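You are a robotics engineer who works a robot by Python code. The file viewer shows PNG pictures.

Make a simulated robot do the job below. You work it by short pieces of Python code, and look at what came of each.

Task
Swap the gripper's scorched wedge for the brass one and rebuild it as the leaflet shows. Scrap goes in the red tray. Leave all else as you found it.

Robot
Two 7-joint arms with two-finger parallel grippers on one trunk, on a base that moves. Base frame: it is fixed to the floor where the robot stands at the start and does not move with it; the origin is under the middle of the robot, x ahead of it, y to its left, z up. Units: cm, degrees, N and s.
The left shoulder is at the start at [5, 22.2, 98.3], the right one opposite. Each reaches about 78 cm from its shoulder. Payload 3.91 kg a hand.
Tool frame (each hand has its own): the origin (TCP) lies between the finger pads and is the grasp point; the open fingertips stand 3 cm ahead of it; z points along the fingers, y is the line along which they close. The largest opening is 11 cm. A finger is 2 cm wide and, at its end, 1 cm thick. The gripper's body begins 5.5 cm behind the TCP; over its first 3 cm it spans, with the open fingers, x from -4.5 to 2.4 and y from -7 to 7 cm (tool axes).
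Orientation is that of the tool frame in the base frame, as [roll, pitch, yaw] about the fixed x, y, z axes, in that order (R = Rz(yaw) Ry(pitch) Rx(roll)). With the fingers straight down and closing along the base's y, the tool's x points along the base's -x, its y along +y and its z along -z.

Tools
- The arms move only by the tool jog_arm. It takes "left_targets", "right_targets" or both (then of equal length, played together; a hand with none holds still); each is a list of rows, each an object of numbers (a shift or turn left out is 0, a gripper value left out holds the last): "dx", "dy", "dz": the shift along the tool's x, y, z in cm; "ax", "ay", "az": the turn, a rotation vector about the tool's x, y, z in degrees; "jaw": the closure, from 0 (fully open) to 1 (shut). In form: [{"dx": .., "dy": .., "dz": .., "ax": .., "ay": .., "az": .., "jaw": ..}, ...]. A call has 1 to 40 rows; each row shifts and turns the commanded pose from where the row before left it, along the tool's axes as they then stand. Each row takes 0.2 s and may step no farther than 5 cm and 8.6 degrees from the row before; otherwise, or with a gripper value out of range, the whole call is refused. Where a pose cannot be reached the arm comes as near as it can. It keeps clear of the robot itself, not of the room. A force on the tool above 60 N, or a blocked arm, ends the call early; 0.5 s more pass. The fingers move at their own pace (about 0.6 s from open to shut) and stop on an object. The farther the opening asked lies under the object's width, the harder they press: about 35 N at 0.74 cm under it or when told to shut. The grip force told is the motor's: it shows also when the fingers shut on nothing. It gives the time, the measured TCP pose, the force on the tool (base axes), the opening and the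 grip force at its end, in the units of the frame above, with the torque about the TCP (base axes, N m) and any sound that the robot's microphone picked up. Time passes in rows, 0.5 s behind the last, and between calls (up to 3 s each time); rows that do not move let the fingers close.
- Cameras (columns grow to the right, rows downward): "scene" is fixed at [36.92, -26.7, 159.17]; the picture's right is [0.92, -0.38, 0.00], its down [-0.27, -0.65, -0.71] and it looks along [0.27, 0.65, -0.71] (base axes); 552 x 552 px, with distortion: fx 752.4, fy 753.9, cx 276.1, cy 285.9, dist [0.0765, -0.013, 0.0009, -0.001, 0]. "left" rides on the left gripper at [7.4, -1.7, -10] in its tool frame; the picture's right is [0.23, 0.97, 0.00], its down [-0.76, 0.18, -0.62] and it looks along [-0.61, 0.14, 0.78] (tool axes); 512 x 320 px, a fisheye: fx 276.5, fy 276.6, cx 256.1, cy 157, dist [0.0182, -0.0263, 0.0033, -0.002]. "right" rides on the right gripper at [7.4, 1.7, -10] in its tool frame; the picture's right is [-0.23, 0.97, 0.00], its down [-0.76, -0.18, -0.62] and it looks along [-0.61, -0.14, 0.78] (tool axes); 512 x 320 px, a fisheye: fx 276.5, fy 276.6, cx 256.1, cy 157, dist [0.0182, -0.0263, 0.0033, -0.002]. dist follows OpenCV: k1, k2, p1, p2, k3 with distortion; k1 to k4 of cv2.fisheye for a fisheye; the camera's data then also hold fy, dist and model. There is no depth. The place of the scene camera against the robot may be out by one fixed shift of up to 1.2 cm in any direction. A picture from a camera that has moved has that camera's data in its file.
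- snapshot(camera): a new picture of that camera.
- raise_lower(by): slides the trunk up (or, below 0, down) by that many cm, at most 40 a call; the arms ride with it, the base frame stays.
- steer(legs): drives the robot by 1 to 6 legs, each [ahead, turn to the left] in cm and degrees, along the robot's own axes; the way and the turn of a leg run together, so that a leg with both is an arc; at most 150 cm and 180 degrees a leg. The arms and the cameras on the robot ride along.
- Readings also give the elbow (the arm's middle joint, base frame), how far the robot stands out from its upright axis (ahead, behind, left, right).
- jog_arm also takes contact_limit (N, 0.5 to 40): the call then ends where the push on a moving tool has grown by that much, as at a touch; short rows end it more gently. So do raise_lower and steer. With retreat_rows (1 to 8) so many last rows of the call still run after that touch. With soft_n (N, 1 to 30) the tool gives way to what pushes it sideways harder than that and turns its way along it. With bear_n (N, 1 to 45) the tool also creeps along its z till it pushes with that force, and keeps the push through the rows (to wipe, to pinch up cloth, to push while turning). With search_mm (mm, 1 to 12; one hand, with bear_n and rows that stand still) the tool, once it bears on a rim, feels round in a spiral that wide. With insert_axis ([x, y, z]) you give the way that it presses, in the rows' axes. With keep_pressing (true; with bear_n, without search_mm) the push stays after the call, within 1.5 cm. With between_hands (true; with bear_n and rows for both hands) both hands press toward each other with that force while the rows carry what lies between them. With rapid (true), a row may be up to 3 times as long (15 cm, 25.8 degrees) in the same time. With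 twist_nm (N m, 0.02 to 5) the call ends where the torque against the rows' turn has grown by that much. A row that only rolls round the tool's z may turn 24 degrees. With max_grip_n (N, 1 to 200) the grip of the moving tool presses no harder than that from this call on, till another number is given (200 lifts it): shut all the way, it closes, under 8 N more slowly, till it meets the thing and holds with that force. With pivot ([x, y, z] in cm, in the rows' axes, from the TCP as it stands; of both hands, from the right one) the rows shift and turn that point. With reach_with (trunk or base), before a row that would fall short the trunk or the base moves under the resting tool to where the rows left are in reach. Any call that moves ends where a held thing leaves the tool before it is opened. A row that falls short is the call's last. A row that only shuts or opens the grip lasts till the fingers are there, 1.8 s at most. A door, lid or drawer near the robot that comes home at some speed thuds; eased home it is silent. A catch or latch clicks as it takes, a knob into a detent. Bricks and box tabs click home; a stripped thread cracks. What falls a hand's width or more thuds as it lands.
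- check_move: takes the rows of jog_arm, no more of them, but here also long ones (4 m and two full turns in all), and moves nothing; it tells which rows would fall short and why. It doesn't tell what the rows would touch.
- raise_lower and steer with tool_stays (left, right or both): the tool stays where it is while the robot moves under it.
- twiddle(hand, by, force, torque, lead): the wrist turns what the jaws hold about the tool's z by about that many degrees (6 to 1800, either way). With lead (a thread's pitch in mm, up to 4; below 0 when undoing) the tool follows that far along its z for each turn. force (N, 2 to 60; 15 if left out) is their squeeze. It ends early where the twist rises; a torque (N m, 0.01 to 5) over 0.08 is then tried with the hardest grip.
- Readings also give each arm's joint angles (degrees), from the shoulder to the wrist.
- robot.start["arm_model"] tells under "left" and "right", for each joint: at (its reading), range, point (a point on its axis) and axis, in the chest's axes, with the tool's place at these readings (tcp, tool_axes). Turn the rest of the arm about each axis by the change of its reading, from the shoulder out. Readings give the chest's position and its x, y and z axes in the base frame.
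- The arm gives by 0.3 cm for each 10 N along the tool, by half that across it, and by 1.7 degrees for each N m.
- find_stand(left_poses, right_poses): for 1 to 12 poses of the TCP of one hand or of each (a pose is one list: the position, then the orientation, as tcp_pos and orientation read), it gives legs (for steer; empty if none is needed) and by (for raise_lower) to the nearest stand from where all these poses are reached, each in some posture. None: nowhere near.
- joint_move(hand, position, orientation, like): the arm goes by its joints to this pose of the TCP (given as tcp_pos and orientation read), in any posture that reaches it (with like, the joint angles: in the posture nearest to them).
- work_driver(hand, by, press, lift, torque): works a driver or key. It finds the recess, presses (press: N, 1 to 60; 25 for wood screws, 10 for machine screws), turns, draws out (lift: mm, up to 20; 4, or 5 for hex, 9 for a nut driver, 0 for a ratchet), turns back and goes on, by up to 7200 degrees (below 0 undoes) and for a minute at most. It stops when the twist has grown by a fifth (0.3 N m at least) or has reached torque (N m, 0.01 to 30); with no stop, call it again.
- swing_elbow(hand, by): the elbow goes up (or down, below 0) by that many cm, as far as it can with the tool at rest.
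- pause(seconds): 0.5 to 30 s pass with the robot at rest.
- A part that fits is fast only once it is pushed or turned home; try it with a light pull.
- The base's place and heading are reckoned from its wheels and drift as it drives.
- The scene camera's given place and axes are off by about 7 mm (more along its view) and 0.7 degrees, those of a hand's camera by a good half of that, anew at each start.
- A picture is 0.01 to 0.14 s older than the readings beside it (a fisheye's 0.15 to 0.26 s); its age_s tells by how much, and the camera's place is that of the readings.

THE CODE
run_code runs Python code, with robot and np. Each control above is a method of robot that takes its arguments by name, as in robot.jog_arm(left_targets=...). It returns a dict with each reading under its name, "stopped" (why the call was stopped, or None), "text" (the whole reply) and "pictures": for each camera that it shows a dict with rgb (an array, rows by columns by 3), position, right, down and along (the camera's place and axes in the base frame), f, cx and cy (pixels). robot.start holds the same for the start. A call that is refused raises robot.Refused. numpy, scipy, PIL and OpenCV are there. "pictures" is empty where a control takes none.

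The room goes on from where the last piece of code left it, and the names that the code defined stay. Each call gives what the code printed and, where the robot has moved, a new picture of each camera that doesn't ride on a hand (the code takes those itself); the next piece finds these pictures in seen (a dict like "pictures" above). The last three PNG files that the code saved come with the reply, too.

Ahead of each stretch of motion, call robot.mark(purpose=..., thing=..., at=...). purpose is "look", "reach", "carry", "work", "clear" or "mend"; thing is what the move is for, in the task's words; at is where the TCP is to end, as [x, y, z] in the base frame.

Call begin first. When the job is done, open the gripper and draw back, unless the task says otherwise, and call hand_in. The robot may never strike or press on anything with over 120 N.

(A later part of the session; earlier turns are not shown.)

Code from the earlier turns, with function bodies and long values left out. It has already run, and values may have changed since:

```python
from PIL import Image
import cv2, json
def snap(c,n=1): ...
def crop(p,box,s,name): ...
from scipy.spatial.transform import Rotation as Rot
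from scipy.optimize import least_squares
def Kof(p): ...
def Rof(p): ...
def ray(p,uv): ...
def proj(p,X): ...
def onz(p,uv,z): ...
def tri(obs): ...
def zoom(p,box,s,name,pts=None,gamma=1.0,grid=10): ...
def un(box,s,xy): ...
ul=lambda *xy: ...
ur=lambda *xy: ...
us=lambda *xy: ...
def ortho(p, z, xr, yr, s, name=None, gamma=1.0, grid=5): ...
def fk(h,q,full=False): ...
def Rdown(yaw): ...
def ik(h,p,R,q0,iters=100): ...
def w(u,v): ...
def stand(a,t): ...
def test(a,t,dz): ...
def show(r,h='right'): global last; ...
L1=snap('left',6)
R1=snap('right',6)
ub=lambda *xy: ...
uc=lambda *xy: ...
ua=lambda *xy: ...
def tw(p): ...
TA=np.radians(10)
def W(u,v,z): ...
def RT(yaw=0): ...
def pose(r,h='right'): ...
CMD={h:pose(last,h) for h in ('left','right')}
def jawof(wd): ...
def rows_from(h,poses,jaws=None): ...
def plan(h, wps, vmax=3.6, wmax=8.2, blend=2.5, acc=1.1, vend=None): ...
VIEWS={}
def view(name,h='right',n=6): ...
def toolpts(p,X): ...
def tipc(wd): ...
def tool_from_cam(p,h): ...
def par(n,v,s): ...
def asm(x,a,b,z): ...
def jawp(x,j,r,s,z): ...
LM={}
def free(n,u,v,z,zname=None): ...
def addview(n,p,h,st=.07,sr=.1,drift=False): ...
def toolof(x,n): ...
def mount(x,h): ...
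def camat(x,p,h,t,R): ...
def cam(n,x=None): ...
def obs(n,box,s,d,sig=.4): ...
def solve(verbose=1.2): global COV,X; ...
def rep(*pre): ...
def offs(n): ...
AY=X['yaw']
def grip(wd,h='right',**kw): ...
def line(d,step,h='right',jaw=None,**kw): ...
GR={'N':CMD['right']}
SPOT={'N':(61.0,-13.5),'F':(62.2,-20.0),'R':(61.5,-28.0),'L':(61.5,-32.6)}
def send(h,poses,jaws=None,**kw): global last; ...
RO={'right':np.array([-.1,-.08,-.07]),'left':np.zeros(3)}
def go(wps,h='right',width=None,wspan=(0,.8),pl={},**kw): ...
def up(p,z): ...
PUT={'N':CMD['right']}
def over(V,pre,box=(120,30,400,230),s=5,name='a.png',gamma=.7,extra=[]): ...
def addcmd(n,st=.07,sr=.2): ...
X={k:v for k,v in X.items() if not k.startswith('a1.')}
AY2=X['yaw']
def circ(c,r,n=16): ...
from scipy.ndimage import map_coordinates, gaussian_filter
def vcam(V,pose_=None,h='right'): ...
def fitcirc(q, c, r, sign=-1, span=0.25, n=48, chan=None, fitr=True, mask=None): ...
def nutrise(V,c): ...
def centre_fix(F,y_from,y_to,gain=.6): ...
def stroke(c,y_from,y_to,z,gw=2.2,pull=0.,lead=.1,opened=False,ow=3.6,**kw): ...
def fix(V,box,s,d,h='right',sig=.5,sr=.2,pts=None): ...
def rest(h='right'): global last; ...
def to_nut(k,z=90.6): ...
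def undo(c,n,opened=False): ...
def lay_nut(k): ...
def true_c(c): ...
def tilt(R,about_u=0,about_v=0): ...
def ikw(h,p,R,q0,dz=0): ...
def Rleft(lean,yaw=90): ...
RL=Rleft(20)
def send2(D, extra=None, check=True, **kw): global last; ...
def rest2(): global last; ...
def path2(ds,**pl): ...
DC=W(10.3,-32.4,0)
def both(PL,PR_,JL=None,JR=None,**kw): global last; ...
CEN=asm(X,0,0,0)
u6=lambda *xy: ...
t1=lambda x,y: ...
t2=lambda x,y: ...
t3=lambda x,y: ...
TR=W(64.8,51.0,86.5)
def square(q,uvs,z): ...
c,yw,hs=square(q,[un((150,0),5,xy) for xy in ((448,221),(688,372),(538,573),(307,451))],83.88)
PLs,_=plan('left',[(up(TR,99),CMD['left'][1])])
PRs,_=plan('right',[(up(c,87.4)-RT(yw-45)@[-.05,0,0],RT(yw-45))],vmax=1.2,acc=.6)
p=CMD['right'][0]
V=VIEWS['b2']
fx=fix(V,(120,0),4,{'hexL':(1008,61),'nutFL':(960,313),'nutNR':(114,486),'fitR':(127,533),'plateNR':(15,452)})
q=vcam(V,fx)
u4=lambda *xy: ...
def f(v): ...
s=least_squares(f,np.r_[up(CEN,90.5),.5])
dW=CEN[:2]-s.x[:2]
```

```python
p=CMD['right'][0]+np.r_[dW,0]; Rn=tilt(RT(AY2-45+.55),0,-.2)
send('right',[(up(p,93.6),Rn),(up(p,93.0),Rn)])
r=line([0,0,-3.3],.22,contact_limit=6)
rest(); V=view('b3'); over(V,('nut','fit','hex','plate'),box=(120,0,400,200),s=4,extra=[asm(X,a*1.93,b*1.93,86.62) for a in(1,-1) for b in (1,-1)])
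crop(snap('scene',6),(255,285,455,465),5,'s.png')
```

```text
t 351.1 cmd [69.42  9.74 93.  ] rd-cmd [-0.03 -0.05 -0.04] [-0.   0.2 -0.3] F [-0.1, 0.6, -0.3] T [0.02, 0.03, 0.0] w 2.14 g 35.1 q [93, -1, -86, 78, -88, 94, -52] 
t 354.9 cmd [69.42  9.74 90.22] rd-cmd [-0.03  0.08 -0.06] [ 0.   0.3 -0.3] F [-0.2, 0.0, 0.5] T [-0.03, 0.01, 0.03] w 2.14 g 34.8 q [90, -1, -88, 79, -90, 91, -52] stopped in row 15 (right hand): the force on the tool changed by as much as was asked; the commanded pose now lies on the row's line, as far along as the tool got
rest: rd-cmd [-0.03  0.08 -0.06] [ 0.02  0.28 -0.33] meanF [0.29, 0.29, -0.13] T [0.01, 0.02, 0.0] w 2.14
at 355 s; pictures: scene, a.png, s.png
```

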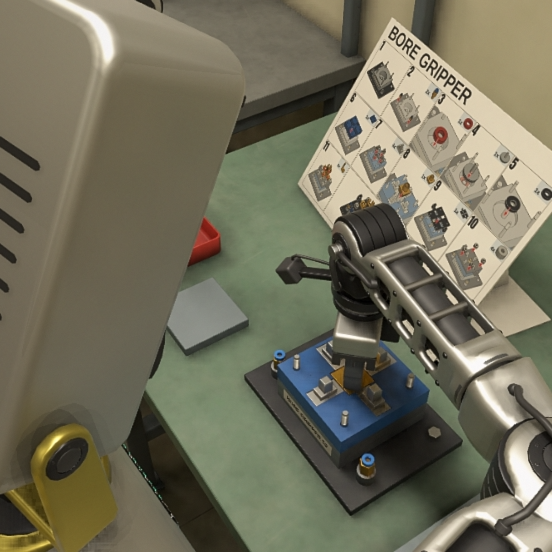

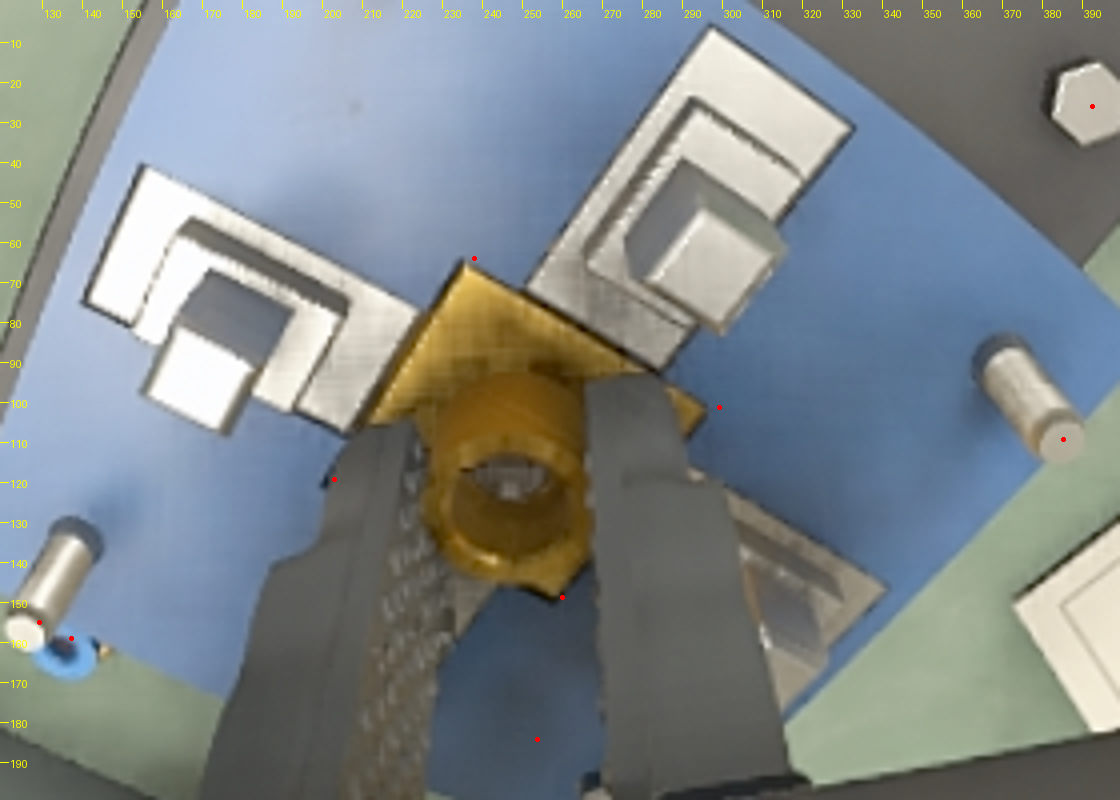

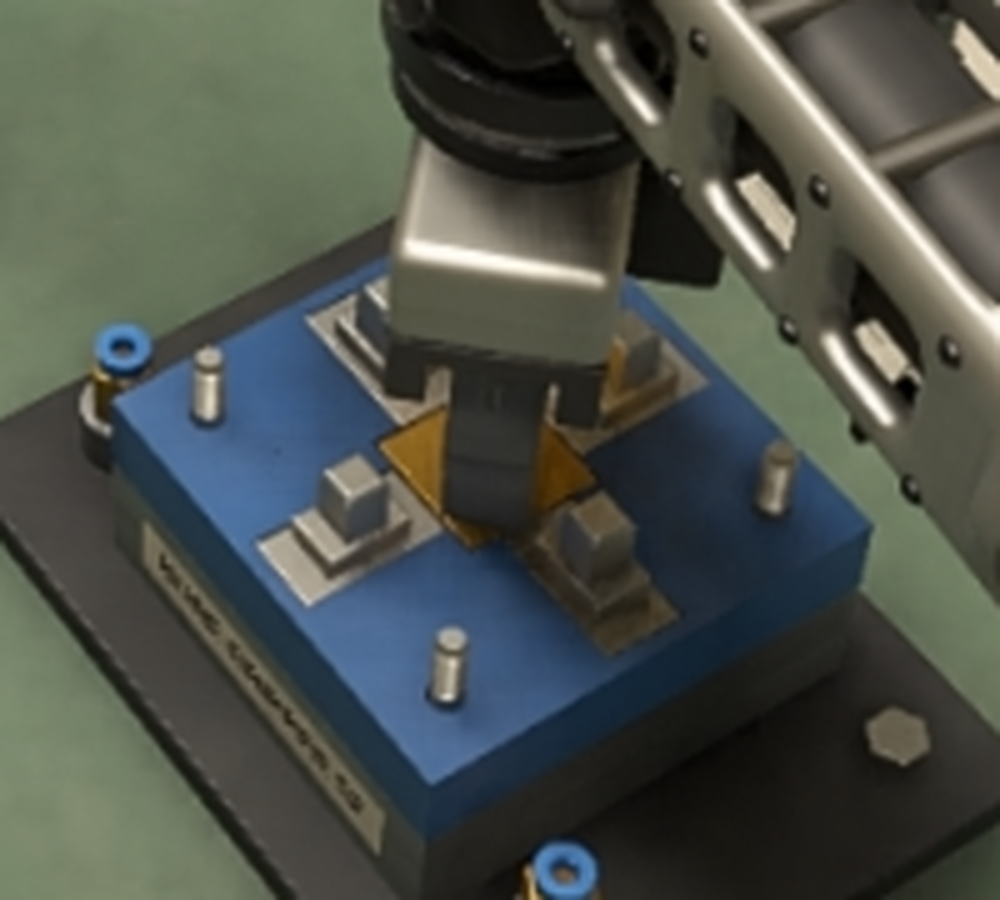

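```python
robot.mark(purpose='clear',thing='brass wedge',at=up(CEN,96).round(1).tolist())
grip(3.2); view('b4')
robot.mark(purpose='reach',thing='cover of the gripper',at=PUT['coverR'][0].round(1).tolist())
pr,Rr=PUT['coverR']; pl_,Rl=PUT['coverL']
PRs,fr=plan('right',[(up(CMD['right'][0],97),CMD['right'][1]),(up(pr,94),Rr),(pr,Rr)],blend=3)
PLs,fl=plan('left',[(W(72,10,100),Rleft(14,78)),(pl_-8.5*Rl[:,2],Rl),(pl_,Rl)],blend=3)
print(len(PRs),len(PLs)); PLs=[CMD['left']]*2+PLs
n=max(len(PRs),len(PLs)); print([round(float(np.linalg.norm(PRs[min(i,len(PRs)-1)][0]-PLs[min(i,len(PLs)-1)][0]))) for i in range(n)])
both(PLs,PRs,None,[jawof(3.2-.4*min(1,max(0,2*x-.5))) for x in fr])
rest2(); VL=view('l6','left'); VR=view('c10')
def side(a,b,box,s,name):
    A=zoom(VIEWS[a],box,s,name,gamma=.7); B=zoom(VIEWS[b],box,s,name,gamma=.7); Image.fromarray(np.hstack([A,B])).save(name)
side('l5','l6',(150,20,360,180),3,'a.png'); side('c9','c10',(190,0,420,180),3,'b.png')
S5=snap('scene',8); crop(S5,(255,305,455,465),5,'s.png')
```

```text
t 355.9 cmd [69.42  9.74 90.22] rd-cmd [-0.02  0.08 -0.06] [ 0.   0.3 -0.3] F [0.0, -0.1, -0.2] T [-0.01, 0.01, 0.01] w 3.23 g 0.1 q [90, -1, -88, 79, -90, 91, -52] 
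20 25
[42, 42, 41, 41, 42, 42, 42, 42, 42, 42, 42, 42, 42, 42, 42, 41, 38, 35, 32, 29, 25, 22, 20, 18, 18, 17, 17]
t 361.6 []
  left cmd [ 79.69 -13.61  86.1 ] rd-cmd [-0.23  0.04  0.34] [-0.1 -0.1 -0.1] F [-0.1, 0.2, -0.4] w 3.43 q [86, -12, -90, 45, 100, -72, 141]
  right cmd [ 79.85 -30.77  86.58] rd-cmd [-0.1  -0.13 -0.35] [ 0.2  0.2 -0.4] F [-0.9, -0.4, 0.3] w 2.87 q [85, 56, -86, 85, -93, 90, -146]
 rest left rd-cmd [-0.22  0.04  0.37] meanF(uvz) [ 0.06  0.02 -0.07] T [-0.02, -0.01, 0.0] w 3.43
 rest right rd-cmd [-0.1  -0.12 -0.35] meanF(uvz) [ 0.26 -0.15 -0.09] T [0.02, -0.01, 0.02] w 2.87
at 362 s; pictures: scene, a.png, b.png, s.png
```

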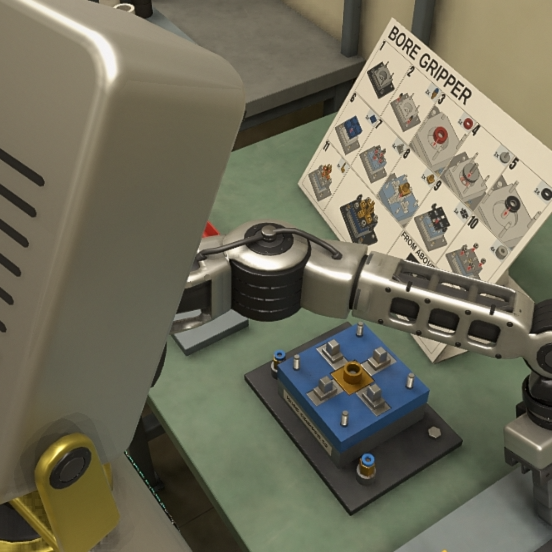

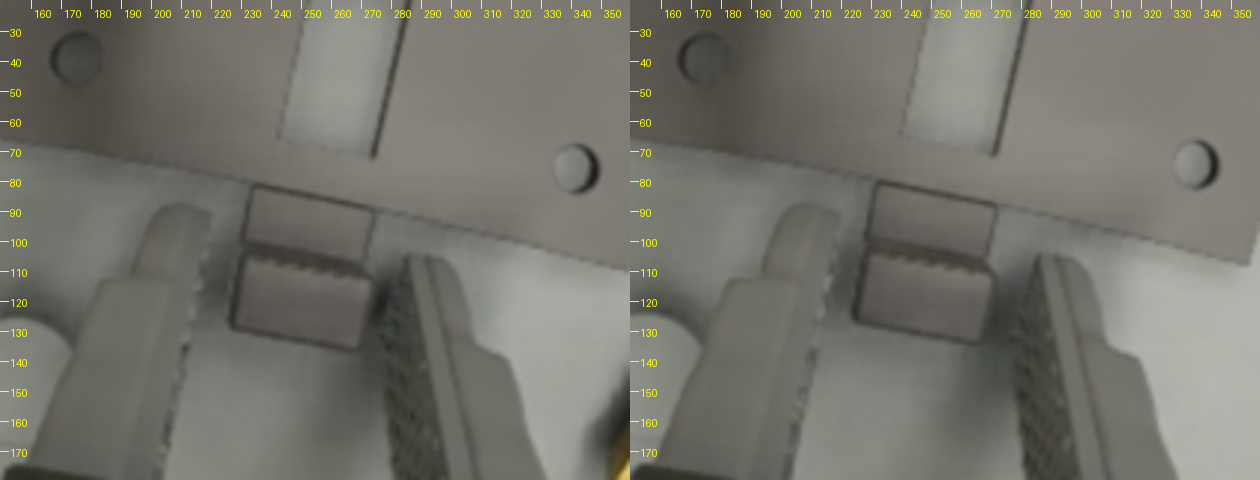

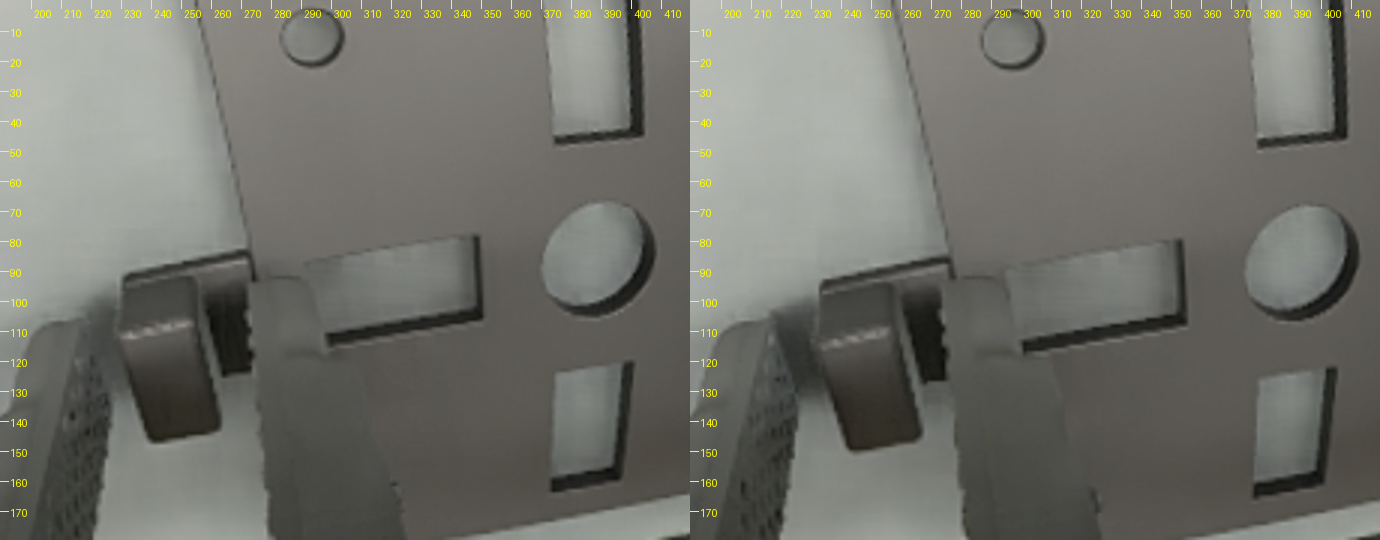

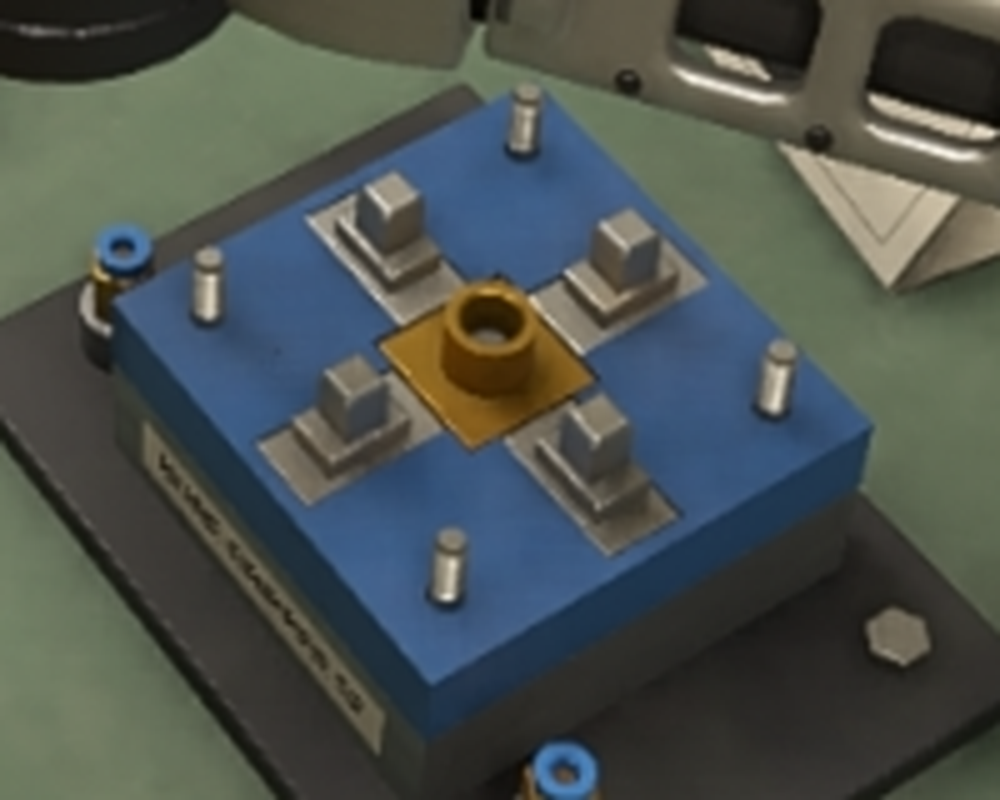

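```python
def hp(rgb,s1=.8,s2=4):
    g=np.log(rgb.astype(float).mean(2)+12); d=gaussian_filter(g,s1)-gaussian_filter(g,s2)
    return d/np.sqrt(gaussian_filter(d*d,6)+.0004)
def fingermask(h,wd):
    q=camat(X,R1 if h=='right' else L1,h,np.zeros(3),np.eye(3)); m=np.zeros((320,512),np.uint8)
    for sy in (1,-1):
        P=[[x,sy*(wd/2+o),z] for x in (-1.15,1.15) for z,os_ in ((3.15,(-.12,1.3)),(.8,(-.12,2.)),(-5.5,(-.12,2.2))) for o in os_]
        cv2.fillConvexPoly(m,cv2.convexHull(proj(q,P).round().astype(np.int32)),1)
    cv2.fillConvexPoly(m,np.array([[0,228],[440,168],[512,168],[512,320],[0,320]] if h=='right' else [[0,160],[70,158],[512,225],[512,320],[0,320]],np.int32),1)
    return m
def align(A,B,P,h='right',poseA=None,poseB=None,rot=(0,0,1),v0=None,st=.4):
    # where the tool stands in view B, in the frame in which it stood at poseA in view A; P: surface points
    poseA=poseA or A['cmd']; poseB=poseB or B['cmd']; P=np.array(P)
    ua=proj(vcam(A,poseA,h),P); ub=proj(vcam(B,poseB,h),P)
    ok=np.ones(len(P),bool)
    for uv,V in ((ua,A),(ub,B)):
        ok&=(uv[:,0]>5)&(uv[:,0]<506)&(uv[:,1]>4)&(uv[:,1]<300)
        m=cv2.dilate(fingermask(h,V['width']),np.ones((5,5),np.uint8)); ok&=m[np.clip(uv[:,1].astype(int),0,319),np.clip(uv[:,0].astype(int),0,511)]==0
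    P=P[ok]; ua=ua[ok]; v=np.zeros(6) if v0 is None else np.array(v0,float)
    for s1 in (2.5,1.5,.8):
        IA=map_coordinates(hp(A['rgb'],s1,s1*4),[ua[:,1],ua[:,0]],order=1); G=hp(B['rgb'],s1,s1*4)
        def f(v):
            R=Rot.from_rotvec(v[3:],degrees=True).as_matrix()@poseB[1]; uv=proj(camat(X,B,h,poseB[0]+v[:3],R),P)
            return np.r_[(map_coordinates(G,[uv[:,1],uv[:,0]],order=1,mode='nearest')-IA)*np.sqrt(300/len(P))/.4,v[:3]/st,v[3:]/np.where(rot,.5,.15)]
        v=least_squares(f,v,x_scale=.1,diff_step=None,loss='soft_l1',f_scale=np.sqrt(300/len(P))*2,jac=lambda v:np.array([(f(v+e*.02)-f(v-e*.02))/.04 for e in np.eye(6)]).T,max_nfev=15).x
    R=Rot.from_rotvec(v[3:],degrees=True).as_matrix()@poseB[1]; uv=proj(camat(X,B,h,poseB[0]+v[:3],R),P)
    print('align: actual-cmd',tw(v[:3]),'rot',tw(v[3:]),'corr',np.corrcoef(map_coordinates(G,[uv[:,1],uv[:,0]],order=1,mode='nearest'),IA)[0,1].round(2),len(P))
    return poseB[0]+v[:3],R
def grid(c,hu,hv,z,step=.08,yaw=None):
    a,b=np.meshgrid(np.arange(-hu,hu,step),np.arange(-hv,hv,step)); y=TA+np.radians(AY2 if yaw is None else yaw)
    return np.c_[c[0]+a.ravel()*np.cos(y)-b.ravel()*np.sin(y),c[1]+a.ravel()*np.sin(y)+b.ravel()*np.cos(y),np.full(a.size,z)]
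cc=CEN+DC; zc=87.2-4.42
aR=align(VIEWS['c9'],VIEWS['c10'],np.r_[grid(cc,6.7,6.7,zc,.1),grid(cc+W(.07,-8.18,0),1.3,.85,zc+1.82,.06)])
aL=align(VIEWS['l5'],VIEWS['l6'],np.r_[grid(cc,6.7,6.7,zc,.1),grid(cc+W(-.07,8.18,0),1.3,.85,zc+1.82,.06)],h='left')
```

```text
align: actual-cmd [-0.04 -0.16 -0.28] rot [-0.04 -0.06 -0.42] corr 0.96 14093
align: actual-cmd [-0.11  0.02  0.3 ] rot [ 0.02 -0.04 -0.14] corr 0.95 7869
at 362 s; pictures: none, as the robot has not moved
```

```python
CMD['right']=aR; CMD['left']=aL
robot.mark(purpose='carry',thing='cover of the gripper',at=GR['coverR'][0].round(1).tolist())
both([PUT['coverL']]*2,[PUT['coverR']]*2,[None,1.0],[None,1.0])
rest2()
tR=GR['coverR'][0]+[0,0,3]-CMD['right'][0]; tL=GR['coverL'][0]+[0,0,3]-CMD['left'][0]; print(tw(tR),tw(tL))
r=send2(path2([np.array([0,0,7.6]),tR+W(.3,-1.2,1.6),tR],vmax=2.6,acc=.7,blend=3))
rest2(); VL=view('l7','left'); VR=view('c11')
side('l3','l7',(140,10,370,160),3,'a.png'); side('c7','c11',(200,0,490,190),3,'b.png')
fixed=np.r_[grid(asm(X,-4.52,-9.0,0),1.1,1.1,84.64,.06),grid(asm(X,0,-9.3,0),8.6,2.5,80.72,.12)]
bR=align(VIEWS['c7'],VR,fixed)
fixedL=np.r_[grid(asm(X,-4.52,9.0,0),1.1,1.1,84.64,.06),grid(asm(X,0,9.3,0),8.6,2.5,80.72,.12)]
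```

```text
t 362.8 []
  left cmd [ 79.69 -13.61  86.1 ] rd-cmd [-0.28  0.12  0.15] [-0.1 -0.2 -0. ] F [-0.7, 2.1, 2.3] w 2.36 q [86, -12, -90, 45, 99, -72, 141]
  right cmd [ 79.85 -30.77  86.58] rd-cmd [-0.14  0.04 -0.17] [-0.2  0.3  0.1] F [0.8, -1.9, -0.7] w 1.37 q [85, 55, -86, 85, -93, 90, -147]
 rest left rd-cmd [-0.28  0.12  0.15] meanF(uvz) [-0.56  1.43  2.13] T [0.02, 0.05, 0.03] w 2.37
 rest right rd-cmd [-0.14  0.04 -0.17] meanF(uvz) [-0.11 -2.83  0.22] T [-0.07, -0.06, 0.04] w 1.37
[-10.3   32.4    7.42] [-10.3   32.4    7.42]
t 368.0 []
  left cmd [69.39 18.79 93.52] rd-cmd [-0.17  0.27 -0.13] [-0.5 -0.2  0.2] F [1.0, 0.3, -0.4] T [-0.12, -0.18, 0.09] w 2.36 q [92, 55, -85, 107, 106, -81, 138]
  right cmd [69.55  1.63 94.  ] rd-cmd [-0.32  0.06  0.  ] [-0.5  0.7  0.3] F [0.2, 0.9, -6.7] T [-0.39, 0.07, -0.19] w 1.37 q [94, 14, -84, 93, -86, 98, -97]
 rest left rd-cmd [-0.16  0.26 -0.16] meanF(uvz) [-1.21  0.71 -0.03] T [-0.26, -0.14, -0.03] w 2.37
 rest right rd-cmd [-0.19  0.05  0.1 ] meanF(uvz) [ 0.95 -0.62 -7.39] T [-0.35, 0.08, -0.23] w 1.37
align: actual-cmd [-0.15  0.03  0.06] rot [ 0.04  0.02 -0.13] corr 0.93 4419
at 368 s; pictures: scene, a.png, b.png
```

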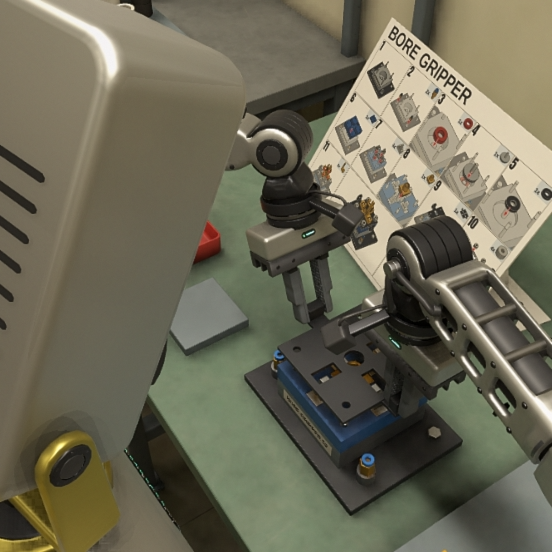

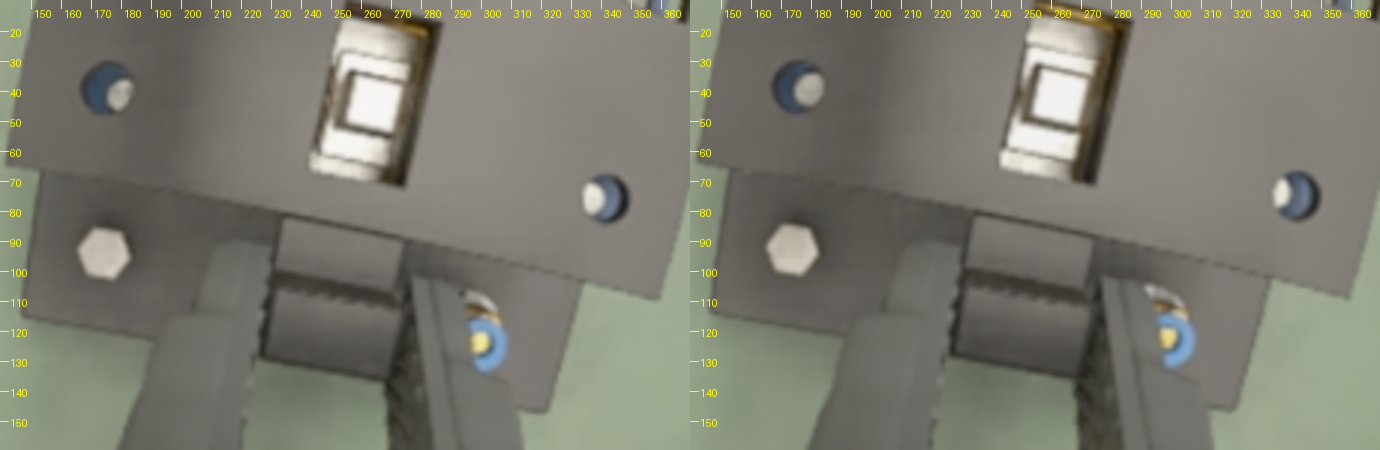

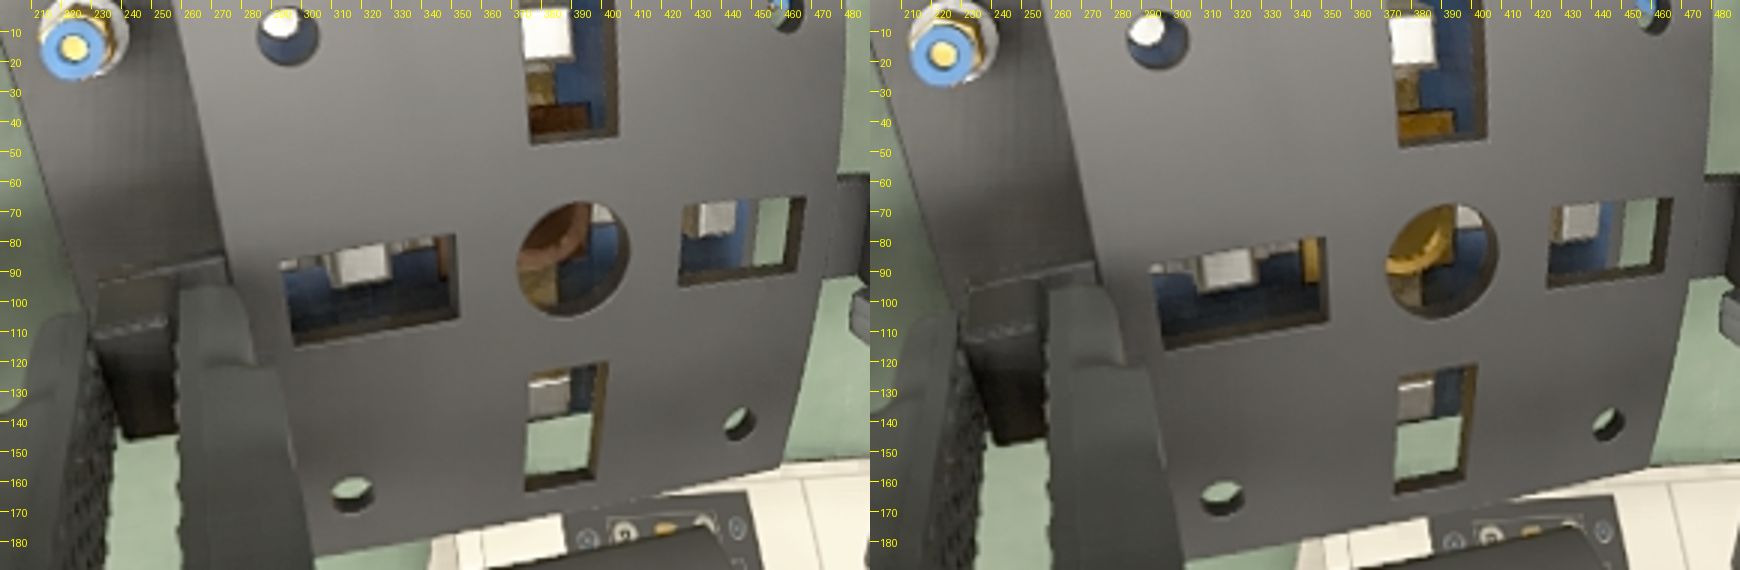

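```python
def holes(name,h,ks,zc):
    V=VIEWS[name]; q=vcam(V,h=h); out={}
    # camera pose from the fixed air fitting and bolt head
    t,R=V['cmd']; Rr=Rot.from_matrix([V['tool'][1],tool_from_cam(V,h)[1]]).mean().as_matrix(); q=vcam(V,(t,Rr),h)
    s='R' if h=='right' else 'L'
    c,r,e=fitcirc(q,LM['fit'+s](X),.72,span=.25,chan=lambda a:a[...,2]-a[...,0]); print(name,'fit-model',tw(c-LM['fit'+s](X)),round(r,2),round(e,3))
    for k in ks:
        c0=LM['nut'+k](X)
        hc,hr,e=fitcirc(q,up(c0,zc),.44,sign=1,span=.16,chan=lambda a:-np.abs(a-np.median(a[int(proj(q,up(c0,zc))[0][1])-2:int(proj(q,up(c0,zc))[0][1])+14,int(proj(q,up(c0,zc))[0][0])-16:int(proj(q,up(c0,zc))[0][0])+16].reshape(-1,3),0)).sum(2).clip(0,45))
        print('  ',k,'hole-model',tw(hc-c0)[:2],round(hr,2),round(e,3))
for n in ('l3','l7'): holes(n,'left',['NL','FL'],90.1)
for n in ('c7','c11'): holes(n,'right',['NR','FR'],90.1)
A=zoom(VIEWS['l7'],(158,22,194,58),14,'a.png',gamma=.7,grid=5); B=zoom(VIEWS['l7'],(324,57,360,93),14,'a.png',gamma=.7,grid=5); C=zoom(VIEWS['c11'],(278,0,314,36),14,'a.png',gamma=.7,grid=5); Image.fromarray(np.hstack([A,B,C])).save('a.png')
```

```text
l3 fit-model [-0.3  0.1  0. ] 0.71 0.005
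   NL hole-model [-0.16  0.  ] 0.55 0.005
   FL hole-model [-0.08 -0.03] 0.53 0.012
l7 fit-model [-0.16 -0.03  0.  ] 0.71 0.004
   NL hole-model [-0.14 -0.07] 0.55 0.005
   FL hole-model [-0.07 -0.07] 0.52 0.01
c7 fit-model [-0.02  0.04  0.  ] 0.7 0.012
   NR hole-model [0.1  0.08] 0.51 0.009
   FR hole-model [0.21 0.07] 0.51 0.011
c11 fit-model [ 0.07 -0.04  0.  ] 0.7 0.014
   NR hole-model [0.13 0.05] 0.52 0.01
   FR hole-model [0.21 0.06] 0.51 0.014
at 368 s; pictures: a.png
```

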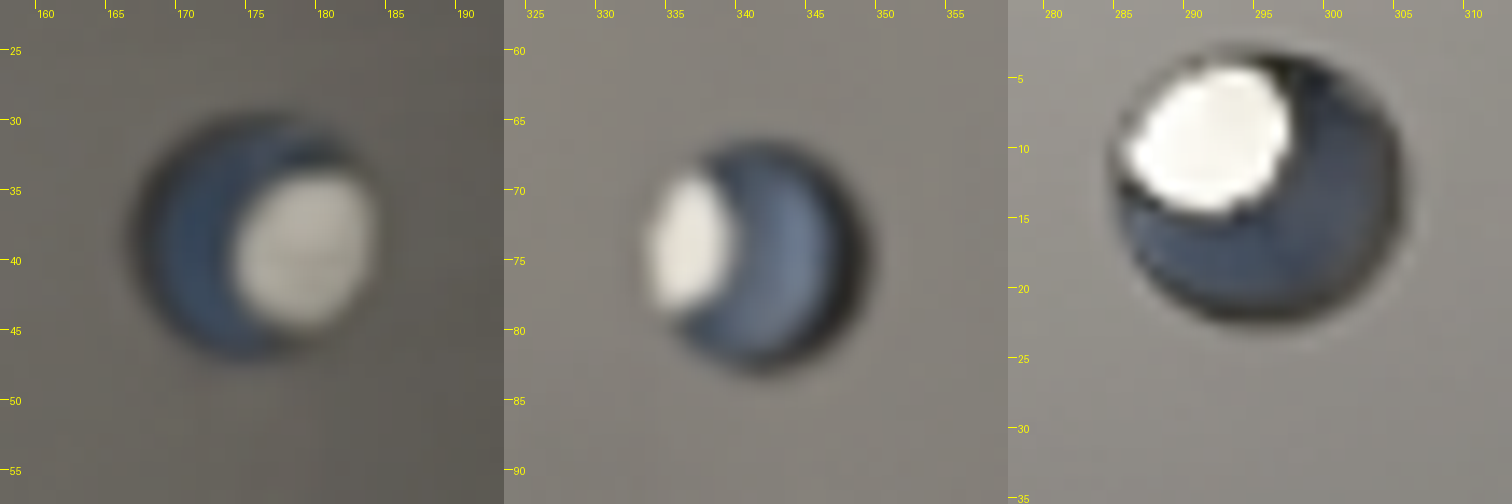

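```python
for name,h,k,uv,hole in (('l7','left','FL',(179.8,39.3),(-.07,-.07)),('l7','left','NL',(334.4,74.2),(-.14,-.07)),('c11','right','NR',(291.6,8.8),(.13,.05))):
    V=VIEWS[name]; Rr=Rot.from_matrix([V['tool'][1],tool_from_cam(V,h)[1]]).mean().as_matrix(); q=vcam(V,(V['cmd'][0],Rr),h)
    s=tw(onz(q,uv,88.88)[0]-LM['nut'+k](X))[:2]; print(k,'stud-model',s,'hole-stud',(np.array(hole)-s).round(2))
```

```text
FL stud-model [-0.08 -0.13] hole-stud [0.01 0.06]
NL stud-model [-0.12 -0.06] hole-stud [-0.02 -0.01]
NR stud-model [ 0.05 -0.01] hole-stud [0.08 0.06]
at 368 s; pictures: none, as the robot has not moved
```

```python
r=send2([np.array([0,0,-.15]),np.array([0,0,-.3])],extra={'left':W(-.02,-.04,.1),'right':W(-.04,-.04,-.1)})
r=send2([np.array([0,0,-.16*(i+1)]) for i in range(21)],contact_limit=7)
rest2(); VL=view('l8','left'); VR=view('c12')
side('l2','l8',(140,10,370,160),3,'a.png'); side('c6','c12',(200,0,490,190),3,'b.png')
crop(snap('scene',6),(255,285,455,465),5,'s.png')
```

```text
t 369.3 []
  left cmd [69.37 18.75 93.32] rd-cmd [-0.2   0.07 -0.1 ] [-0.1 -0.1  0. ] F [-1.5, -0.9, -2.9] T [-0.15, -0.11, -0.05] w 2.36 q [92, 55, -85, 107, 106, -81, 139]
  right cmd [69.51  1.59 93.6 ] rd-cmd [-0.16  0.08  0.13] [-0.2  0.6  0. ] F [1.0, 1.5, -6.3] T [-0.21, 0.07, -0.2] w 1.37 q [93, 14, -84, 93, -86, 97, -97]
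t 373.9 ["stopped in row 21 (right hand): the force on the tool changed by as much as was asked; the commanded pose now lies on the row's line, as far along as the tool got"]
  left cmd [69.37 18.75 90.7 ] rd-cmd [-0.23  0.   -0.14] [ 0.1 -0.1  0.2] F [-0.7, 0.1, 0.4] T [0.15, -0.12, -0.01] w 2.36 q [89, 55, -86, 107, 103, -78, 138]
  right cmd [69.51  1.59 90.99] rd-cmd [-0.16  0.09  0.11] [0.  0.4 0.2] F [0.3, 0.2, -4.5] T [-0.26, 0.04, -0.08] w 1.37 q [90, 15, -86, 94, -89, 94, -97]
 rest left rd-cmd [-0.24  0.02 -0.13] meanF(uvz) [-0.83  1.27  0.01] T [0.07, -0.13, -0.07] w 2.36
 rest right rd-cmd [-0.16  0.1   0.09] meanF(uvz) [ 0.98 -1.87 -3.71] T [-0.12, 0.03, -0.05] w 1.37
at 374 s; pictures: scene, a.png, b.png, s.png
```

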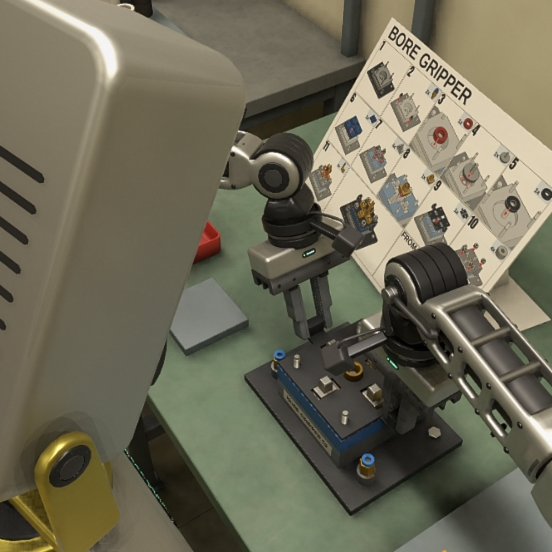

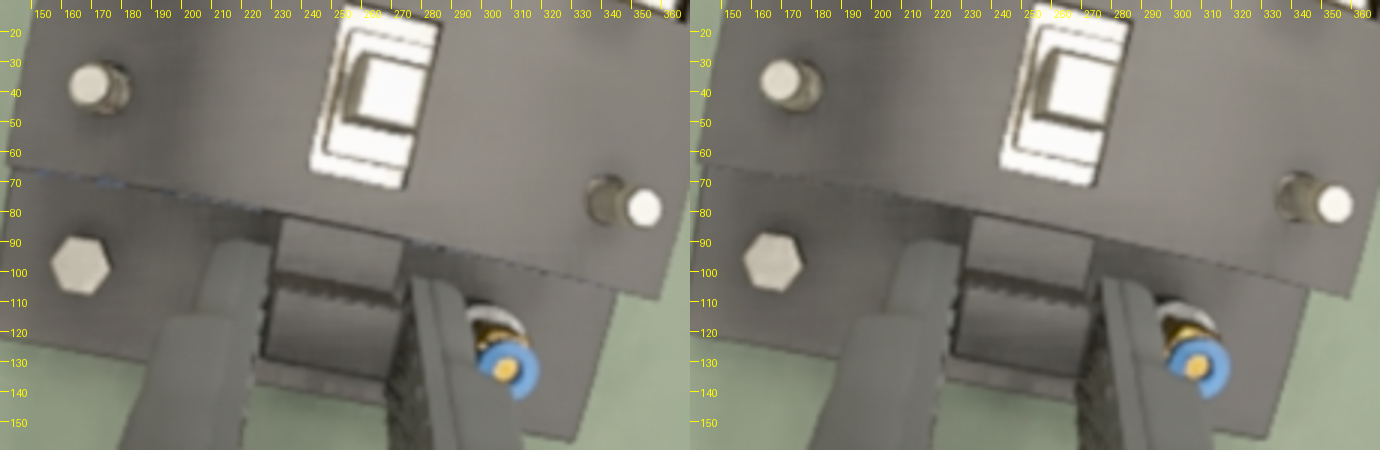

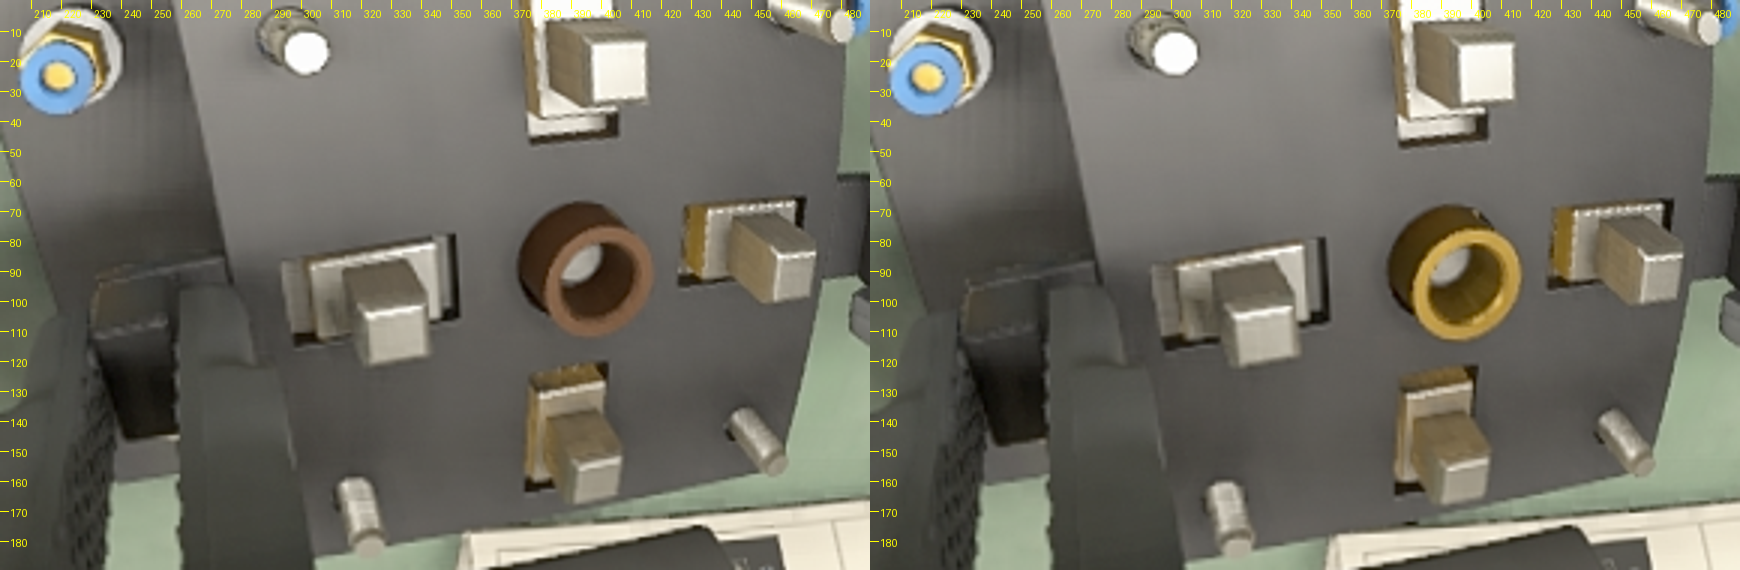

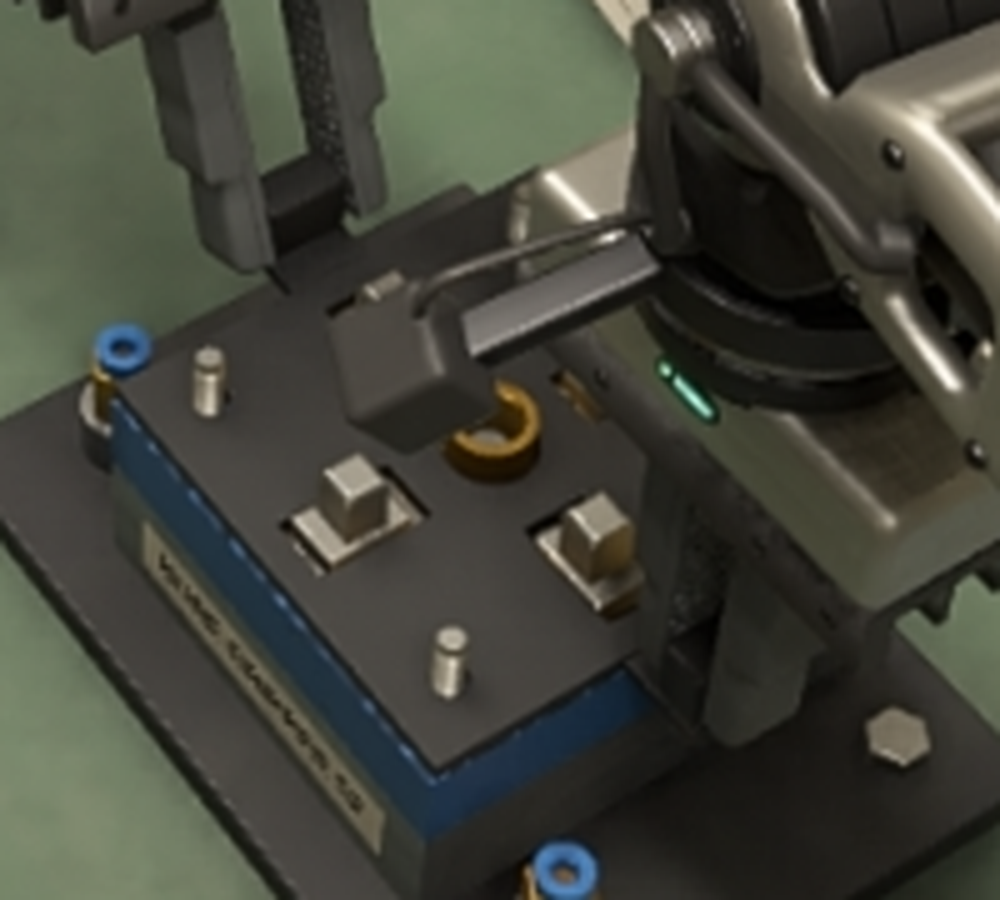

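```python
both([(CMD['left'][0]+W(-.03,-.04,-.08),CMD['left'][1])],[(CMD['right'][0]+W(-.03,-.05,-.24),CMD['right'][1])])
robot.mark(purpose='clear',thing='cover of the gripper',at=up(CMD['right'][0],96).round(1).tolist())
both([CMD['left']],[CMD['right']],[jawof(3.5)],[jawof(2.8)])
rest2(); VR=view('c13'); view('l9','left')
side('c1','c13',(200,0,490,190),3,'b.png')
fixedR=np.r_[fixed,*[grid(jawp(X,j,4,0,0),.7,.7,88.95,.05) for j in 'NFLR'],grid(LM['nutNR'](X),.5,.5,88.85,.05)]
aR=align(VIEWS['c1'],VR,fixedR)
aC=align(VIEWS['c1'],VR,grid(CEN,6.6,6.6,87.2,.1))
```

```text
t 374.8 []
  left cmd [69.34 18.71 90.62] rd-cmd [-0.21  0.04 -0.04] [ 0.6 -0.1  0.1] F [-1.5, 3.1, -0.3] w 2.36 q [89, 54, -86, 108, 103, -78, 138]
  right cmd [69.48  1.54 90.75] rd-cmd [-0.17 -0.02  0.21] [0.1 0.5 0.1] F [1.5, -2.7, -0.1] w 1.37 q [90, 15, -86, 94, -89, 94, -97]
t 376.2 []
  left cmd [69.34 18.71 90.62] rd-cmd [-0.14  0.11 -0.18] [-0.1  0.2  0. ] F [-0.2, -0.4, 0.4] w 3.49 q [88, 55, -86, 107, 103, -78, 138]
  right cmd [69.48  1.54 90.75] rd-cmd [-0.08 -0.04  0.3 ] [0.  0.4 0.1] F [-0.2, 0.6, -0.2] w 2.76 q [90, 15, -86, 94, -89, 94, -97]
 rest left rd-cmd [-0.13  0.14 -0.18] meanF(uvz) [-0.44  0.33  0.22] T [0.02, 0.01, -0.02] w 3.49
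 rest right rd-cmd [-0.08 -0.04  0.27] meanF(uvz) [-0.24  0.39 -0.3 ] T [-0.01, 0.0, 0.02] w 2.76
align: actual-cmd [0.07 0.05 0.2 ] rot [0.25 0.25 0.16] corr 0.94 8674
align: actual-cmd [0.04 0.08 0.15] rot [ 0.29 -0.18  0.  ] corr 0.92 12739
at 377 s; pictures: scene, b.png
```

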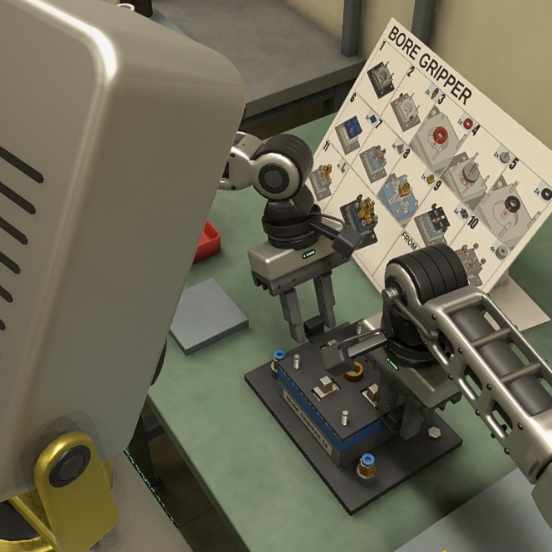

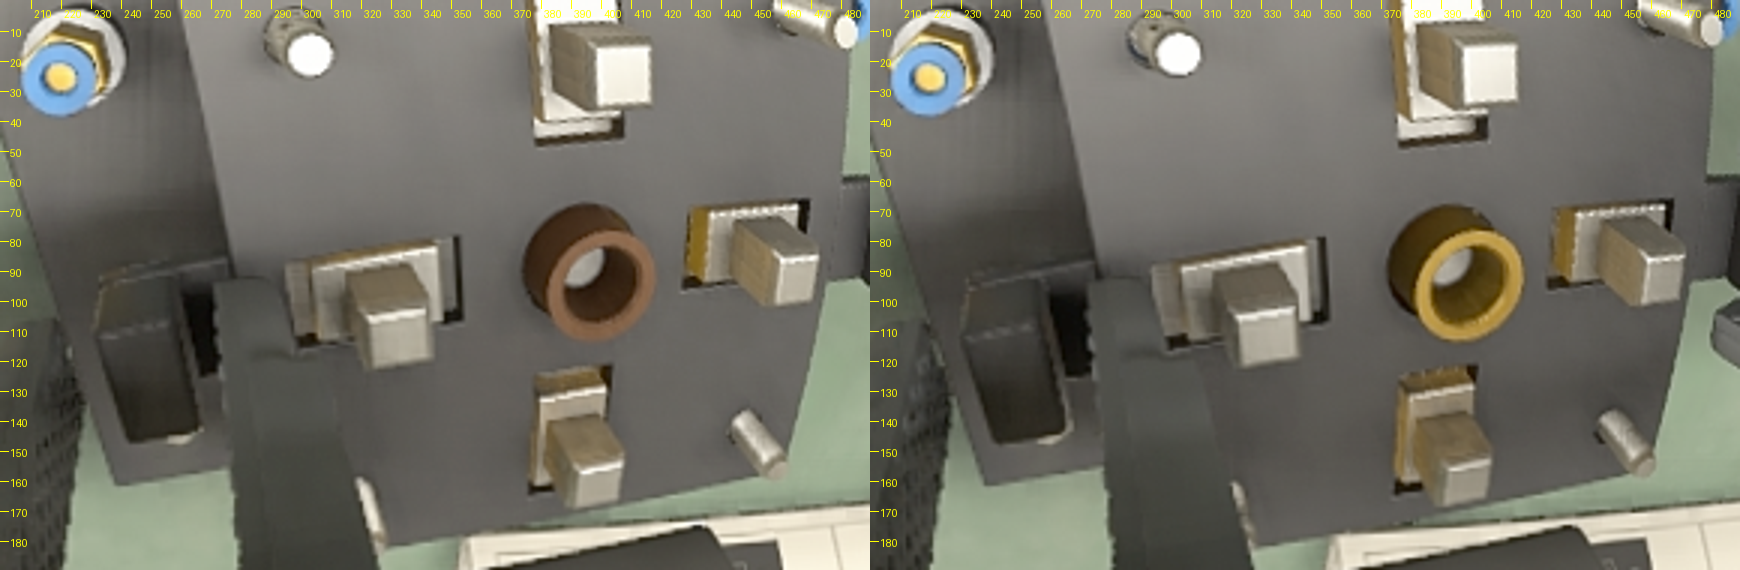

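```python
CMD['right']=(CMD['right'][0]+W(.05,.05,.18),Rot.from_rotvec([0,.2,0],degrees=True).as_matrix()@CMD['right'][1]); RO['right']=np.array([-.13,-.06,.05])
u,v=SPOT['NR']; g=W(u,v+.1,85.85)
robot.mark(purpose='reach',thing='near-right knurled nut',at=g.round(1).tolist())
PLs,_=plan('left',[(CMD['left'][0]-7*RL[:,2],RL),(W(60,40,104),RT(AY2+60))],blend=3)
PRs,fr=plan('right',[(up(CMD['right'][0],95),CMD['right'][1]),(up(g,93),RT(AY-90)),(g,RT(AY-90))],blend=2.5)
both(PLs,PRs,None,[jawof(2.8+.9*min(1,max(0,2*x-.4))) for x in fr])
def nut_on_board(name):
    rest(); V=view(name); q=vcam(V); t,R=V['cmd']
    c,rr,e=fitcirc(q,up(t,83.75),1.335,span=.35); c,rr,e=fitcirc(q,c,1.335,span=.12); hc,hr,he=fitcirc(q,c,.45,sign=1,span=.12)
    print('nut in tool',(R.T@(c-t)).round(2),round(rr,3),round(e,3),'hole',(R.T@(hc-t)).round(2),round(hr,3),round(he,3))
    zoom(V,(170,60,330,180),5,'a.png',gamma=.8,pts=proj(q,circ(c,rr)+circ(hc,hr,8)))
    return hc,rr
hc,rr=nut_on_board('rNR0')
```

```text
t 380.7 []
  left cmd [ 60.  40. 104.] rd-cmd [-0.27  0.13 -0.12] [-0.1 -0.1  0.1] F [0.3, 1.0, -1.5] w 3.49 q [107, 80, -78, 109, 103, -116, 89]
  right cmd [ 68.   -19.9   85.85] rd-cmd [-0.43  0.05 -0.18] [ 0.2  0.2 -0. ] F [0.6, 0.3, 1.7] w 3.56 q [84, 56, -89, 118, -94, 88, -24]
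rest: rd-cmd [-0.44  0.05 -0.18] [ 0.16  0.23 -0.02] meanF [-0.8, -0.24, 1.76] T [-0.04, 0.01, 0.01] w 3.56
nut in tool [-0.42 -0.15  2.1 ] 1.368 0.014 hole [-0.36 -0.11  2.1 ] 0.471 0.014
at 381 s; pictures: scene, a.png
```

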